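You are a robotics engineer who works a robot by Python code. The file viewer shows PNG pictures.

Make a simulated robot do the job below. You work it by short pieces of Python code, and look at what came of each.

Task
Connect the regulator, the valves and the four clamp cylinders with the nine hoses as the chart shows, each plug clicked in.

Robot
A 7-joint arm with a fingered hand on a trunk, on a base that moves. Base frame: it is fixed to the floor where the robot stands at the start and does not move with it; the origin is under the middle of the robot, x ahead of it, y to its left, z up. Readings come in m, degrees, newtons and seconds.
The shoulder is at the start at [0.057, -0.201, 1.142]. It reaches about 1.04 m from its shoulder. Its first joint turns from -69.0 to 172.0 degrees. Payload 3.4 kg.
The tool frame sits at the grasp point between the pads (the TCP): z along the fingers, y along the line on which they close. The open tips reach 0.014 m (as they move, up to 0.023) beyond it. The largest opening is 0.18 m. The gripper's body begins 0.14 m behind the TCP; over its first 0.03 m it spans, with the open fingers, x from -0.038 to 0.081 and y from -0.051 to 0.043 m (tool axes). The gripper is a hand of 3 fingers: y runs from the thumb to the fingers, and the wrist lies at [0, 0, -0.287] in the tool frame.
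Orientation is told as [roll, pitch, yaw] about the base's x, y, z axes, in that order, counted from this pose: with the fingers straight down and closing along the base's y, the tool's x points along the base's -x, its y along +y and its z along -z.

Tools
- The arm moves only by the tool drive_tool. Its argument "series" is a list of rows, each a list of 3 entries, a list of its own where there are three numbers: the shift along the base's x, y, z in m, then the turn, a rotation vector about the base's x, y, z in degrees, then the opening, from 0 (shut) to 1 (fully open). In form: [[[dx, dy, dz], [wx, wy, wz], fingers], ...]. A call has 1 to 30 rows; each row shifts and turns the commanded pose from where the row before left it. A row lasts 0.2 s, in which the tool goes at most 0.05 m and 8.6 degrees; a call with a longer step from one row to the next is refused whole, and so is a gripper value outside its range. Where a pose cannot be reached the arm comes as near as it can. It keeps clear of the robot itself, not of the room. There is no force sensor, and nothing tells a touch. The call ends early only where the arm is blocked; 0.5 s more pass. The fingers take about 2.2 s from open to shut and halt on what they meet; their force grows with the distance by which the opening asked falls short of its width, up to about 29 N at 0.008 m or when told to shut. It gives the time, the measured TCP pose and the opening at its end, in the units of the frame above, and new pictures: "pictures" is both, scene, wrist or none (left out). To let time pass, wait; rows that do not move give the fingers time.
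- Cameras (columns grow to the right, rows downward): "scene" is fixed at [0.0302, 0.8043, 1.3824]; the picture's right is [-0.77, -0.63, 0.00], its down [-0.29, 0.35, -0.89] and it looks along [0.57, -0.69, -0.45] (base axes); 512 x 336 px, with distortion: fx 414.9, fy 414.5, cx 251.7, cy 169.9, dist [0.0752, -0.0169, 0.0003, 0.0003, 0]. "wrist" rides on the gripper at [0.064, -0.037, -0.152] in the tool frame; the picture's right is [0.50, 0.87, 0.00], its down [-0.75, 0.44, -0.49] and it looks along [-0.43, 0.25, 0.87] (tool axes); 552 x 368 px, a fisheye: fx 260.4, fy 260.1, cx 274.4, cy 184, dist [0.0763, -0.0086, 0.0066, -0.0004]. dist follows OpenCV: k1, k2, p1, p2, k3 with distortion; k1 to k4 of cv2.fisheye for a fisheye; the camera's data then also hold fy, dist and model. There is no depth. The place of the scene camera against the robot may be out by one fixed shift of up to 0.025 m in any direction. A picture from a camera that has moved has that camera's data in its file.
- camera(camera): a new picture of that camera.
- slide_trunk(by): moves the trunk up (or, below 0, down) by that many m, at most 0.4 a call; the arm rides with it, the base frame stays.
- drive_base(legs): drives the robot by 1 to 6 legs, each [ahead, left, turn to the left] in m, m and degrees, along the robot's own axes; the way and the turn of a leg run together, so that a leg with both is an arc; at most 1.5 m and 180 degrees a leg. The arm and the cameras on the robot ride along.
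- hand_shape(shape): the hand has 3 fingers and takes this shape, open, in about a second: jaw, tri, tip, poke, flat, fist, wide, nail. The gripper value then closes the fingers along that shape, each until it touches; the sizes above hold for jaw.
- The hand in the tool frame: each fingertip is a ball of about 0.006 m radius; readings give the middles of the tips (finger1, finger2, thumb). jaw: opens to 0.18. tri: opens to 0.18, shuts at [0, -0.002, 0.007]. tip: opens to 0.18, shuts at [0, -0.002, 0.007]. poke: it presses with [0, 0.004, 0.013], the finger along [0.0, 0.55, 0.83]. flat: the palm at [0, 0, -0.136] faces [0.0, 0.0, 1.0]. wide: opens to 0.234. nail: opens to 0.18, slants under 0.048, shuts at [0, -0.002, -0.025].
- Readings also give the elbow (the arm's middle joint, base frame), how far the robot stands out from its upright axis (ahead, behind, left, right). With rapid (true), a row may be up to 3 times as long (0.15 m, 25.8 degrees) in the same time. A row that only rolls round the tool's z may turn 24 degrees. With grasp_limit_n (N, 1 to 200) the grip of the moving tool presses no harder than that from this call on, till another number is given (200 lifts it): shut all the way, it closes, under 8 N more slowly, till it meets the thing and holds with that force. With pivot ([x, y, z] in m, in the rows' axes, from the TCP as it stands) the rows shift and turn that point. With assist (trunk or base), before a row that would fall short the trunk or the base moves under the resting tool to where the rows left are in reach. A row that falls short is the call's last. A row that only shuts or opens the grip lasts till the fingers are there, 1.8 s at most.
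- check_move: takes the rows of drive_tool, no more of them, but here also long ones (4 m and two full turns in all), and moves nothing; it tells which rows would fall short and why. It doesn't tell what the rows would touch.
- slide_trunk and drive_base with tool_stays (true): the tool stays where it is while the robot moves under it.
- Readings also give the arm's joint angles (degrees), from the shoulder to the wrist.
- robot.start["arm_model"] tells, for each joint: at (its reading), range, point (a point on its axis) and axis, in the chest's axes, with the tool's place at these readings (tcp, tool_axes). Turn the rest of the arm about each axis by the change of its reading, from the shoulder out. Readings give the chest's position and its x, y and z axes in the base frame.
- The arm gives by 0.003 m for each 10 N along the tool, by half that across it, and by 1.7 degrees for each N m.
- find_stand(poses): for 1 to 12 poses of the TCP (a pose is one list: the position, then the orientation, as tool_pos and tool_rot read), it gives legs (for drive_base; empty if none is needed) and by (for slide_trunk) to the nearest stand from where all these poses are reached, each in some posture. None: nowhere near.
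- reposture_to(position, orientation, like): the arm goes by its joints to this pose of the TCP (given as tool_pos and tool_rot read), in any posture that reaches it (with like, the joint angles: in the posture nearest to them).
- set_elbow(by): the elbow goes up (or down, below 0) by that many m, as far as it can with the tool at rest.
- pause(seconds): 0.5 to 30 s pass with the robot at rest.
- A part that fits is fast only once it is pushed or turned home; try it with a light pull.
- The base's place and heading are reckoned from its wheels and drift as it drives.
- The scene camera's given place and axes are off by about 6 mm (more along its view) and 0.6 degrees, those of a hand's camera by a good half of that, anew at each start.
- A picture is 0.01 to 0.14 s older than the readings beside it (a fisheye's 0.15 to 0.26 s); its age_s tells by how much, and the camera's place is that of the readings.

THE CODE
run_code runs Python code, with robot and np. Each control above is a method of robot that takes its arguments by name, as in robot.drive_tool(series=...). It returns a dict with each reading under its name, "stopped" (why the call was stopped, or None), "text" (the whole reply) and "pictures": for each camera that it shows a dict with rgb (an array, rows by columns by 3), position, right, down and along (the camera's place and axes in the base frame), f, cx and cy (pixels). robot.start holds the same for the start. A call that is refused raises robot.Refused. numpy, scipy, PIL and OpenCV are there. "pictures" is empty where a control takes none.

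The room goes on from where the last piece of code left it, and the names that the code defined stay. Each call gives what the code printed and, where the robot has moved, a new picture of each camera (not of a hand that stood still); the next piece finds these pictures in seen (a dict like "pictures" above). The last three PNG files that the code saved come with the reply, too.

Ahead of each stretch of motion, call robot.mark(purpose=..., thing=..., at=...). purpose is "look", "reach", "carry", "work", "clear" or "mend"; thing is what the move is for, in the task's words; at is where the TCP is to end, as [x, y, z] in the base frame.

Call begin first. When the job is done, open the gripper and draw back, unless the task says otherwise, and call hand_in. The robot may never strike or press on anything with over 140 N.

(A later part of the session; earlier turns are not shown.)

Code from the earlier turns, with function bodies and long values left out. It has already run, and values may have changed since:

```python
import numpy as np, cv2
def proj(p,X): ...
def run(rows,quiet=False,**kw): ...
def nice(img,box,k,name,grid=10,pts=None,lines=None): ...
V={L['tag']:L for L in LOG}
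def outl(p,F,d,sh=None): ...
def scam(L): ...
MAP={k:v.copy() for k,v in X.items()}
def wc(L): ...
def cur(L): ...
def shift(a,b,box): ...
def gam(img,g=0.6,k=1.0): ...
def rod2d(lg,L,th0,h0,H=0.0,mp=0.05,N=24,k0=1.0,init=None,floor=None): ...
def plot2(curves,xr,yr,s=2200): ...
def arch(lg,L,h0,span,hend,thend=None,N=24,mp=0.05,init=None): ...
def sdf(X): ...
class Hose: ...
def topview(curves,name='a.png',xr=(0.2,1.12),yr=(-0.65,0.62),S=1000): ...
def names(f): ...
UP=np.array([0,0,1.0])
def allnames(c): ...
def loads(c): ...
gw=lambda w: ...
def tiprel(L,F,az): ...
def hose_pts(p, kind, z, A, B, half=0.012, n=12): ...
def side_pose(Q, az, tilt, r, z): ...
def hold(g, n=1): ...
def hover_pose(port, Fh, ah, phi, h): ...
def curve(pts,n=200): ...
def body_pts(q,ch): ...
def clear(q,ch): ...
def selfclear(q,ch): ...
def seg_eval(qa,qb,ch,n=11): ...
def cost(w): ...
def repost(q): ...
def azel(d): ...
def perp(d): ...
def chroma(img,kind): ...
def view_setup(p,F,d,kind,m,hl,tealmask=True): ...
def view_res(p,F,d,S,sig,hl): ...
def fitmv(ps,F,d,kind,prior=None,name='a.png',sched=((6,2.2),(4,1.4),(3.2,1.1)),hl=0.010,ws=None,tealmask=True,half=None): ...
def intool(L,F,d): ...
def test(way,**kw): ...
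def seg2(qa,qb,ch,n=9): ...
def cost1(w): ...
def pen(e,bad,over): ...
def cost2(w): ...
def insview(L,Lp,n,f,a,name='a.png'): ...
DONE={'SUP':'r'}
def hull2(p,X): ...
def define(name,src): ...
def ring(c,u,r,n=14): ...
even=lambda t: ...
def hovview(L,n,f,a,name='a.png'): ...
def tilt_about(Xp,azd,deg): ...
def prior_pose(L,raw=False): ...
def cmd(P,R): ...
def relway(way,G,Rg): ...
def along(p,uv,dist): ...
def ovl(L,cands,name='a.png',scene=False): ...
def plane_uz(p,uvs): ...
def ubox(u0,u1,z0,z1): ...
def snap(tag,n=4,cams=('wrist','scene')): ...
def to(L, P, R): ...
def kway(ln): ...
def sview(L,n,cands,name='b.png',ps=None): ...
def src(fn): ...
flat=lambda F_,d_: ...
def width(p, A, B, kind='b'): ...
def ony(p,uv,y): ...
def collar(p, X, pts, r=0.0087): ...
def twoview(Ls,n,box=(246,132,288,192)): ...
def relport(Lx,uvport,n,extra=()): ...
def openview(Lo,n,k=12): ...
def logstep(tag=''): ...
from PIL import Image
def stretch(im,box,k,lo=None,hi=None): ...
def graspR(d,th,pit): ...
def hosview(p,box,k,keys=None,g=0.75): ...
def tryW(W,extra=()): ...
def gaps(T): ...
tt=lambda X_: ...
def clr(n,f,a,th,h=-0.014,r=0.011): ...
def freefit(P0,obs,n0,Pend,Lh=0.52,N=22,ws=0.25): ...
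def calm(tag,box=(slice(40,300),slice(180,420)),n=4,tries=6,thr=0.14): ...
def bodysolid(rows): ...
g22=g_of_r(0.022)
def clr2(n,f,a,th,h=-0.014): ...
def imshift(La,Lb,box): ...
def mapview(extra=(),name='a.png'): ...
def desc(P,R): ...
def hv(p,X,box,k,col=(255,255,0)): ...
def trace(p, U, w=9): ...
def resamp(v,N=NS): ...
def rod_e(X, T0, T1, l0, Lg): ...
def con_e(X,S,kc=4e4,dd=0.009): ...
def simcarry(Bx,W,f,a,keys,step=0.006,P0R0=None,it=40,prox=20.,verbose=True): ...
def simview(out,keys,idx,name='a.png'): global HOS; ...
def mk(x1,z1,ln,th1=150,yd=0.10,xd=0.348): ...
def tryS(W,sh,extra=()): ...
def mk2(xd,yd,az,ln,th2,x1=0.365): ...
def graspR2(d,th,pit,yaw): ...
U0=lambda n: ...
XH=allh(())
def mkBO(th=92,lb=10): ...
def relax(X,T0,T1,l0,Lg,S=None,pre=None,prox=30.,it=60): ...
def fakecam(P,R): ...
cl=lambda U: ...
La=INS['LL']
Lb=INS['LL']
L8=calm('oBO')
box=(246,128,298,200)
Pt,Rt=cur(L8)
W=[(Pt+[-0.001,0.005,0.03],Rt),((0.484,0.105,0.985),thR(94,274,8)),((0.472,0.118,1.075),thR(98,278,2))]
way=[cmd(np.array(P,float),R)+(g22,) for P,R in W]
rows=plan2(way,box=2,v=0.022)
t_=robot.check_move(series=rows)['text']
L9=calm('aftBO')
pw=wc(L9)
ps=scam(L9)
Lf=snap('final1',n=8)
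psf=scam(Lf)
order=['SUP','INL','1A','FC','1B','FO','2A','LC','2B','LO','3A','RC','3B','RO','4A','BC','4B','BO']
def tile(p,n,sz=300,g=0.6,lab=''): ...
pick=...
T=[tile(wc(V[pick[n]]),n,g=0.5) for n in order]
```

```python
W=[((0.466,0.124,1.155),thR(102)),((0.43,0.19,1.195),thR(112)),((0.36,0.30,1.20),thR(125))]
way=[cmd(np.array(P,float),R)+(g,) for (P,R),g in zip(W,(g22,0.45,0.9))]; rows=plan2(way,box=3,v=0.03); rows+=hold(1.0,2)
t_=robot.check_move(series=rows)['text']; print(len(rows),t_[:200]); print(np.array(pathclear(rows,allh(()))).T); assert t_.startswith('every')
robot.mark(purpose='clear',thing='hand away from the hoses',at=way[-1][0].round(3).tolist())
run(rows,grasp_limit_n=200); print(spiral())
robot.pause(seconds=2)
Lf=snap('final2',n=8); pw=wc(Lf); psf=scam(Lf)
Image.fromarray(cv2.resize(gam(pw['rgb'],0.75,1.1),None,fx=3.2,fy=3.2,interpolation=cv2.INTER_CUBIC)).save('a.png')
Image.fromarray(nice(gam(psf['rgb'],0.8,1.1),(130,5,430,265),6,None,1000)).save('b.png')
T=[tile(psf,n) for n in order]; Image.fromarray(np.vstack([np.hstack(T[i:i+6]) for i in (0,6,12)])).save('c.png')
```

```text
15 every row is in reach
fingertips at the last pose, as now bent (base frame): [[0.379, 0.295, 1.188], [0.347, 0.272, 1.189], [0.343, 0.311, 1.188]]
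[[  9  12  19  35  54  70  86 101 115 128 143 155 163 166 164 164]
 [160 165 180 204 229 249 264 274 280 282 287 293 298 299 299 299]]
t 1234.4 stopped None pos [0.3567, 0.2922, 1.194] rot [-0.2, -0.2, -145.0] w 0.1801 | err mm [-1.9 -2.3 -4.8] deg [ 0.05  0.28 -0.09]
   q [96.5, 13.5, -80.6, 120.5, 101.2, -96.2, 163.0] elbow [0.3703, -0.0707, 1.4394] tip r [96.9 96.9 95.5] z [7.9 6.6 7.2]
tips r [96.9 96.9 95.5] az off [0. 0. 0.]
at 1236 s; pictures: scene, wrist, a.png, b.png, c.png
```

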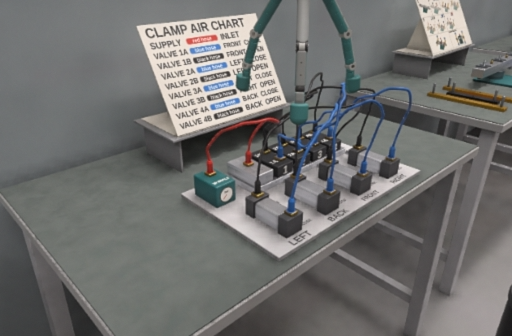

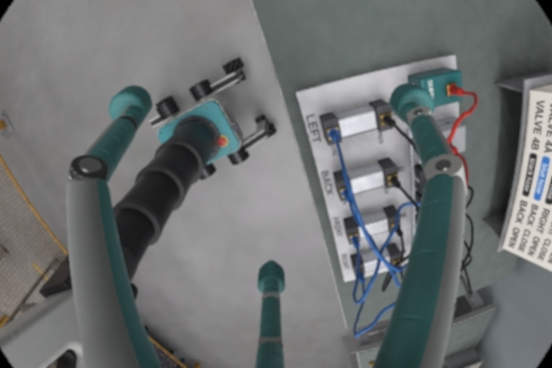

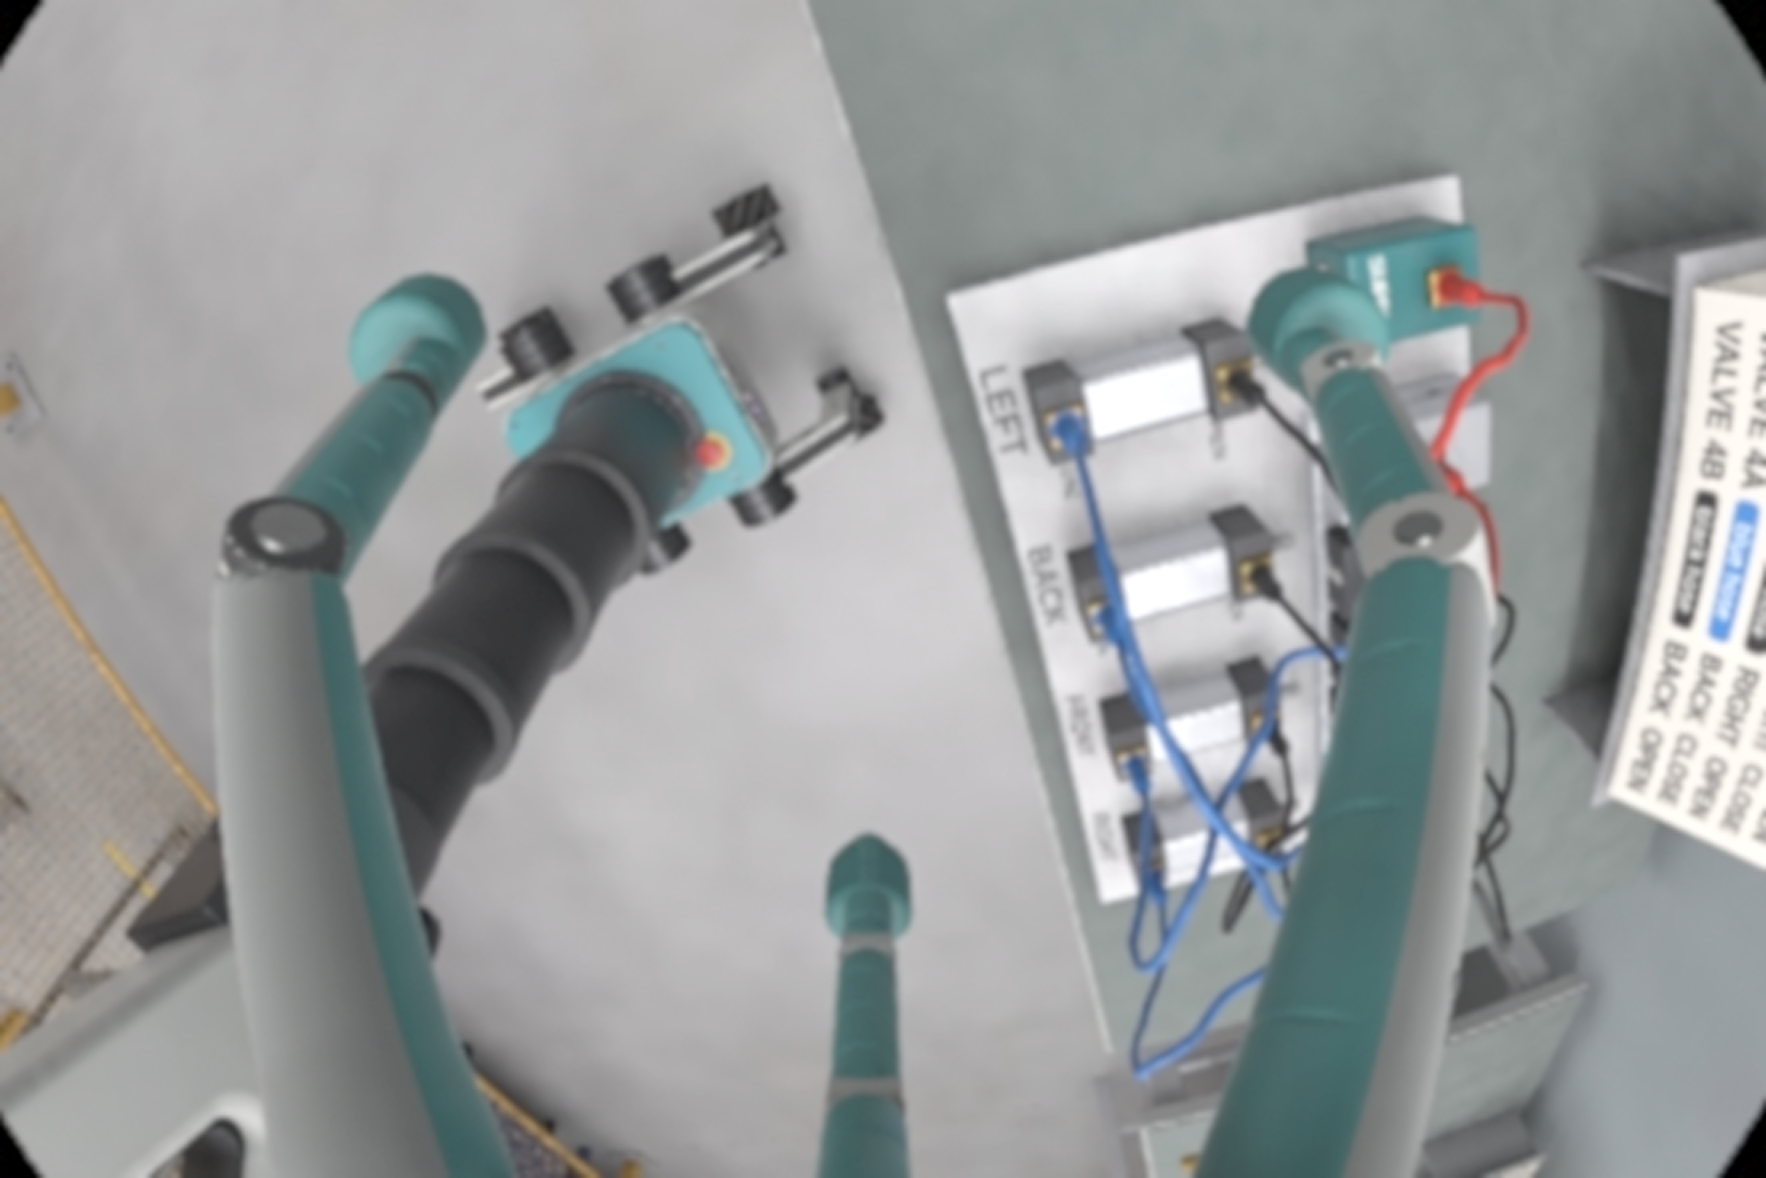

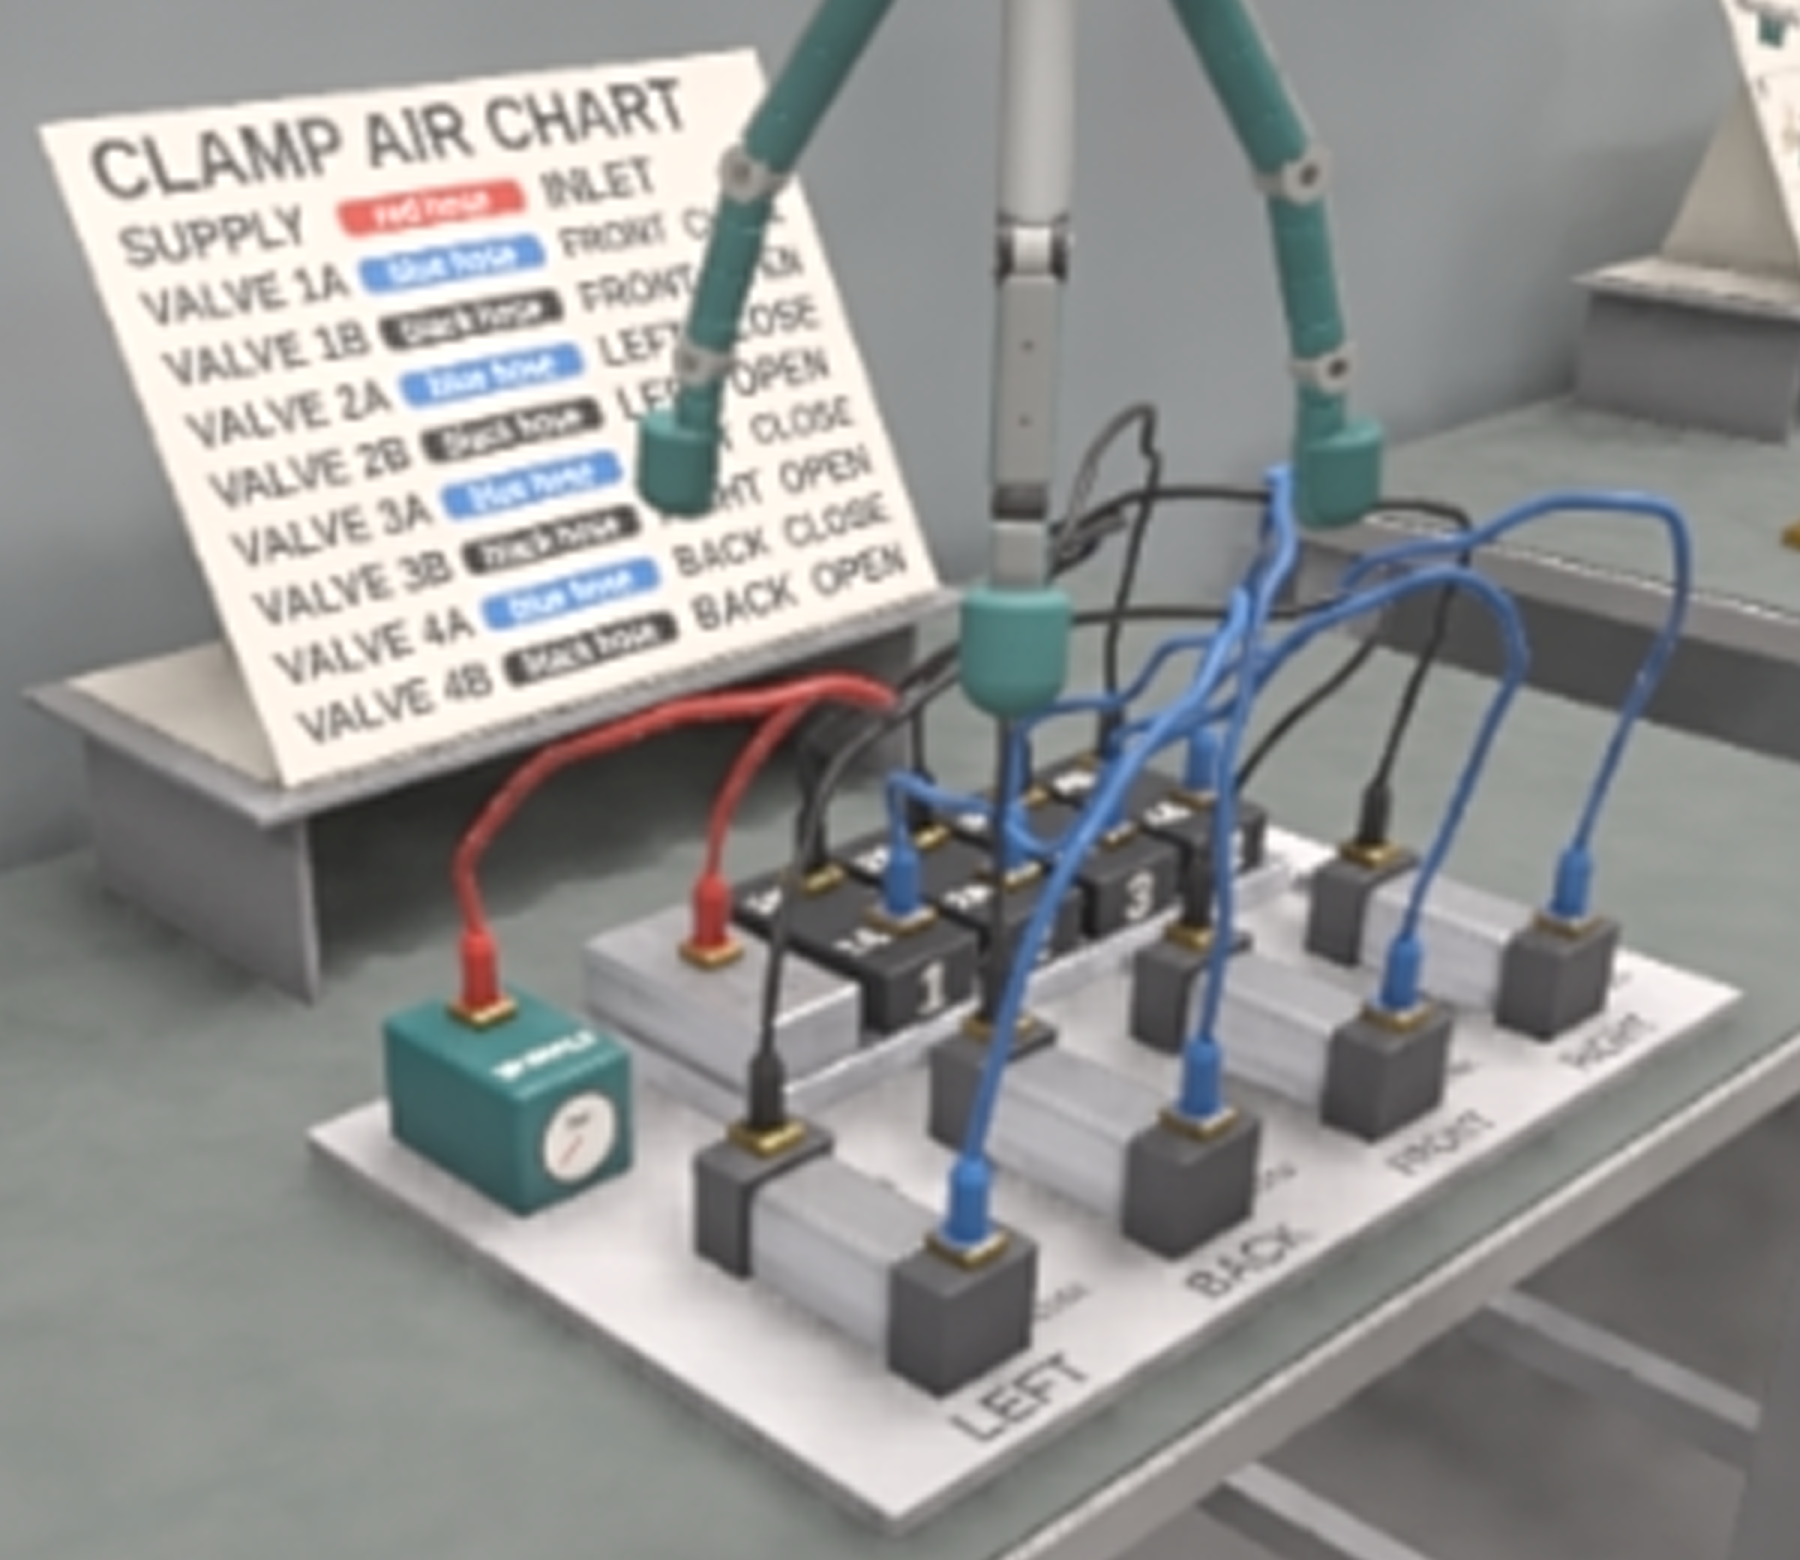

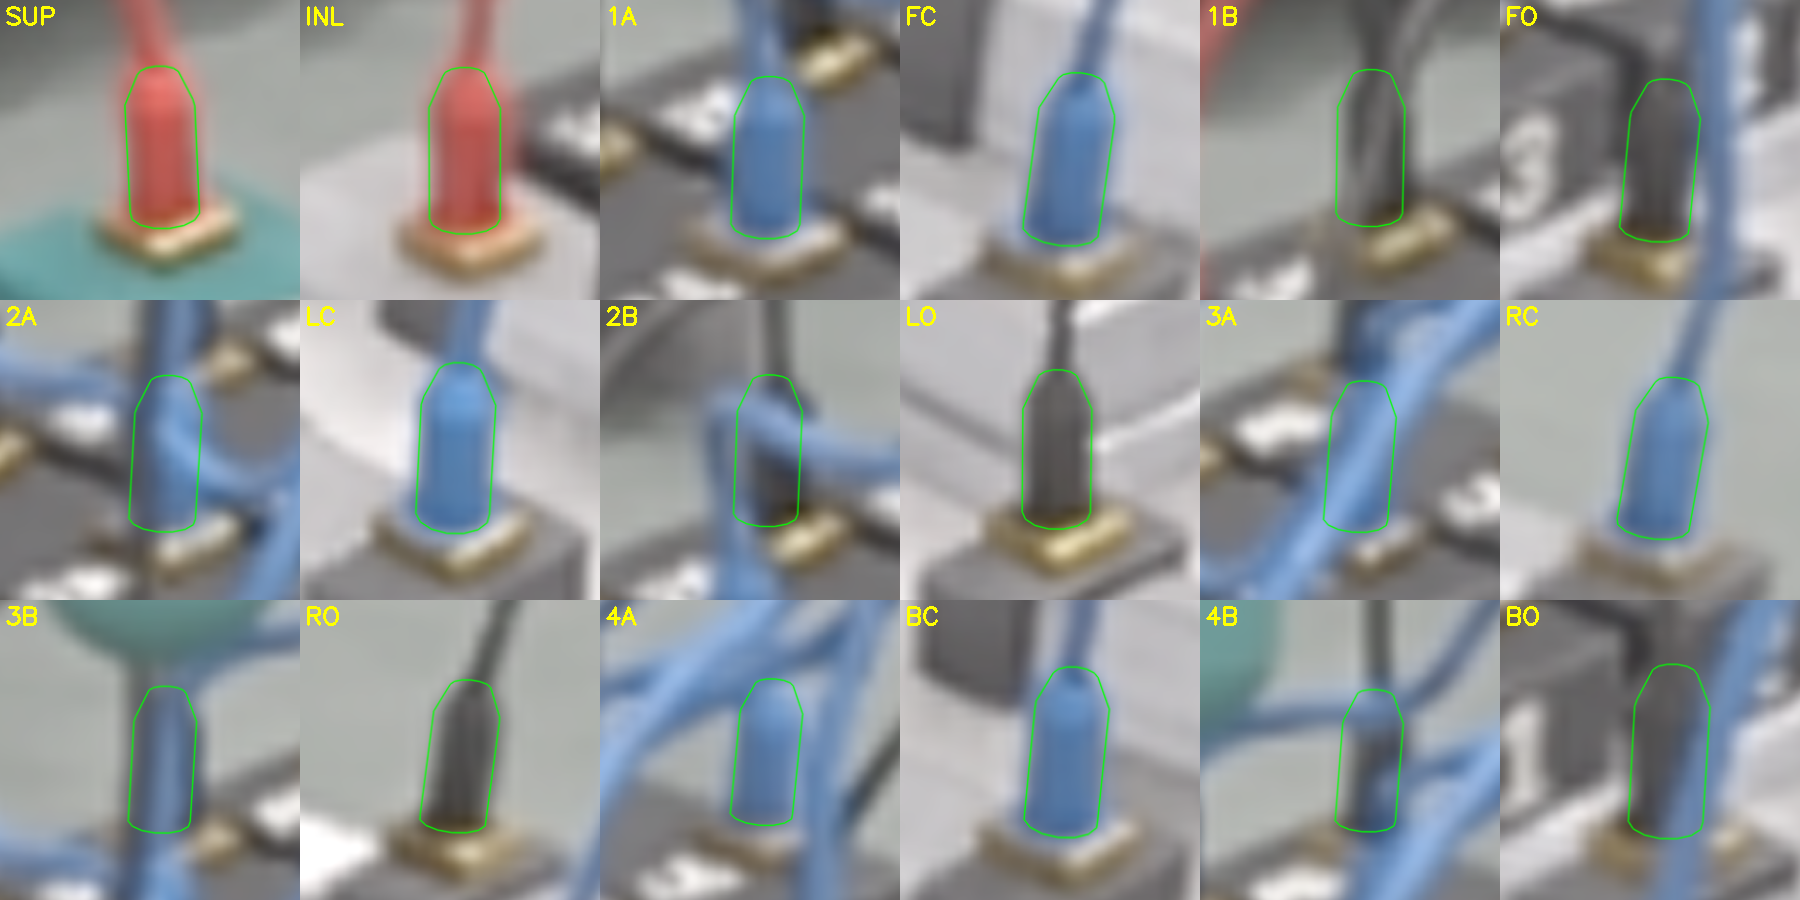

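```python
T=[tile(pw,n,sz=440,g=0.5) for n in ('LO','BO')]+[tile(wc(V['oBO']),'BO',sz=440,g=0.45),tile(wc(V['o4B']),'4B',sz=440,g=0.45)]
Image.fromarray(np.hstack(T)).save('a.png')
s0=robot.start['pictures']['scene']['rgb']; Image.fromarray(np.hstack([cv2.resize(s0,None,fx=1.8,fy=1.8,interpolation=cv2.INTER_CUBIC),cv2.resize(psf['rgb'].astype(np.uint8),None,fx=1.8,fy=1.8,interpolation=cv2.INTER_CUBIC)])).save('b.png'); print(sorted(DONE))
```

```text
['1A', '1B', '2A', '2B', '3A', '3B', '4A', '4B', 'BC', 'BO', 'FC', 'FO', 'INL', 'LC', 'LO', 'RC', 'RO', 'SUP']
at 1236 s; pictures: a.png, b.png
```

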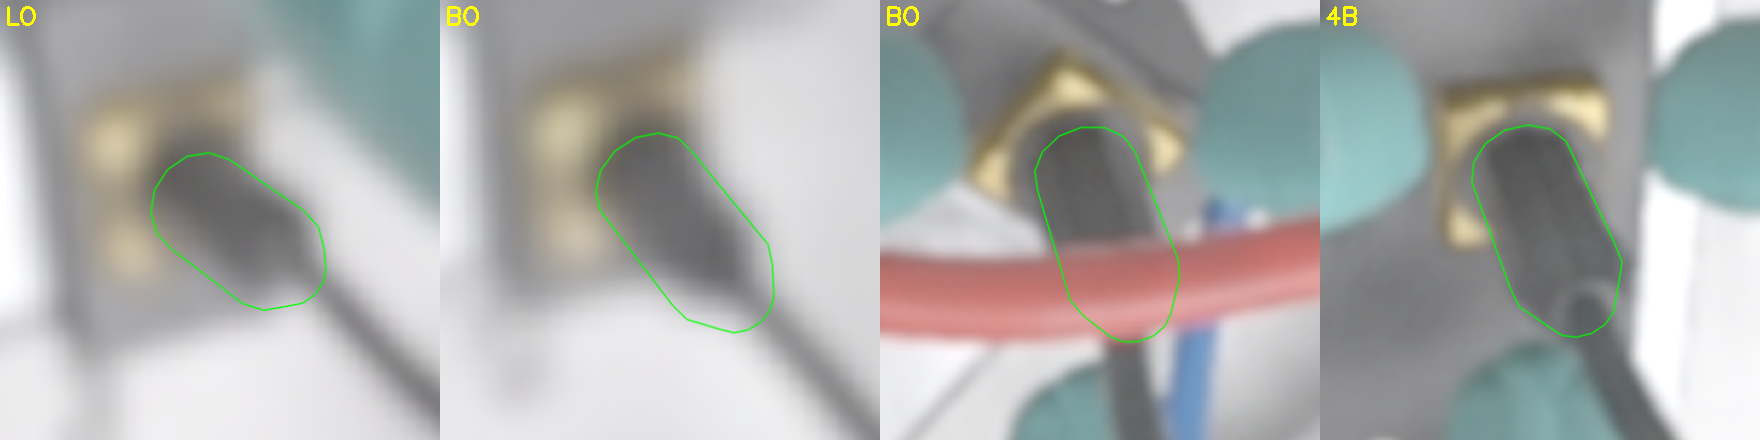

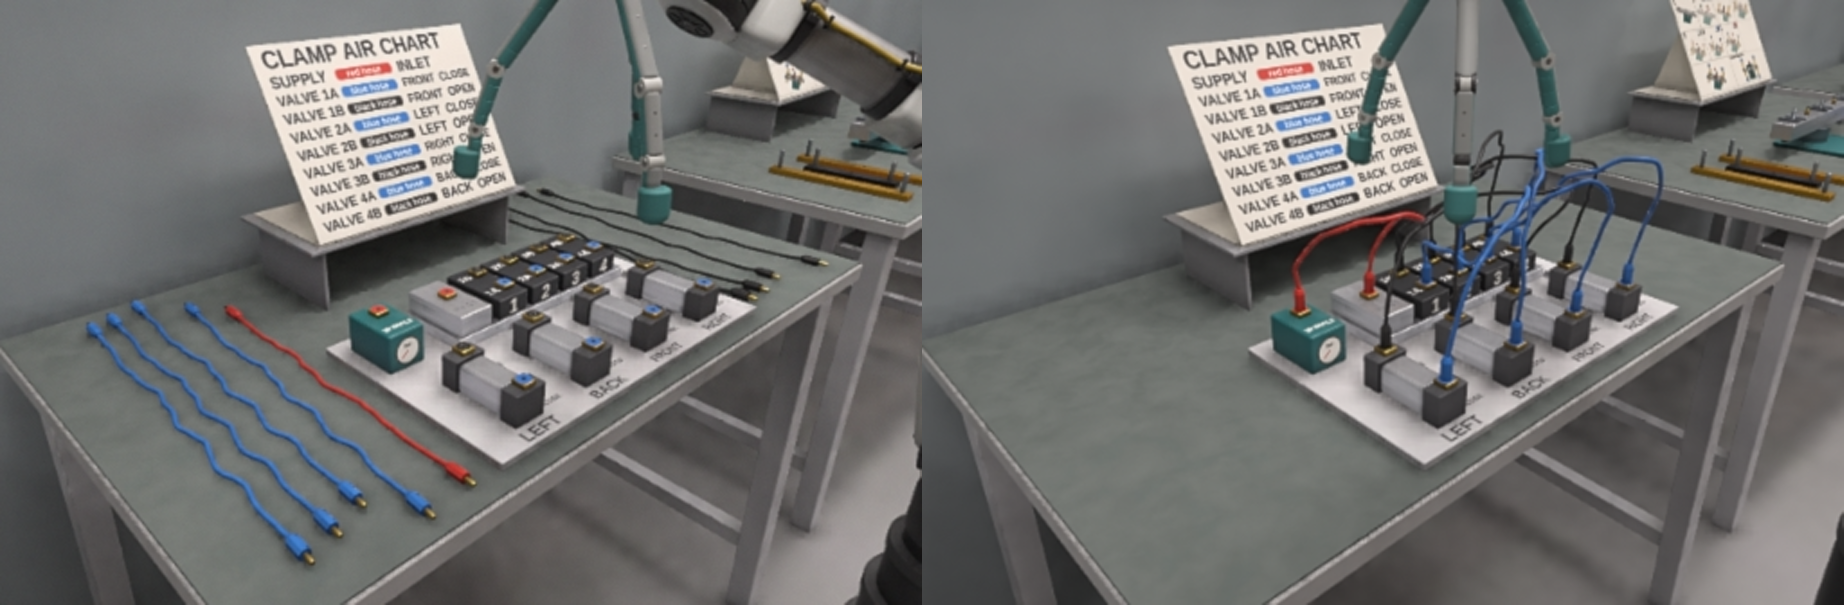

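Request:
hand_in()

```text
Handed in.
```

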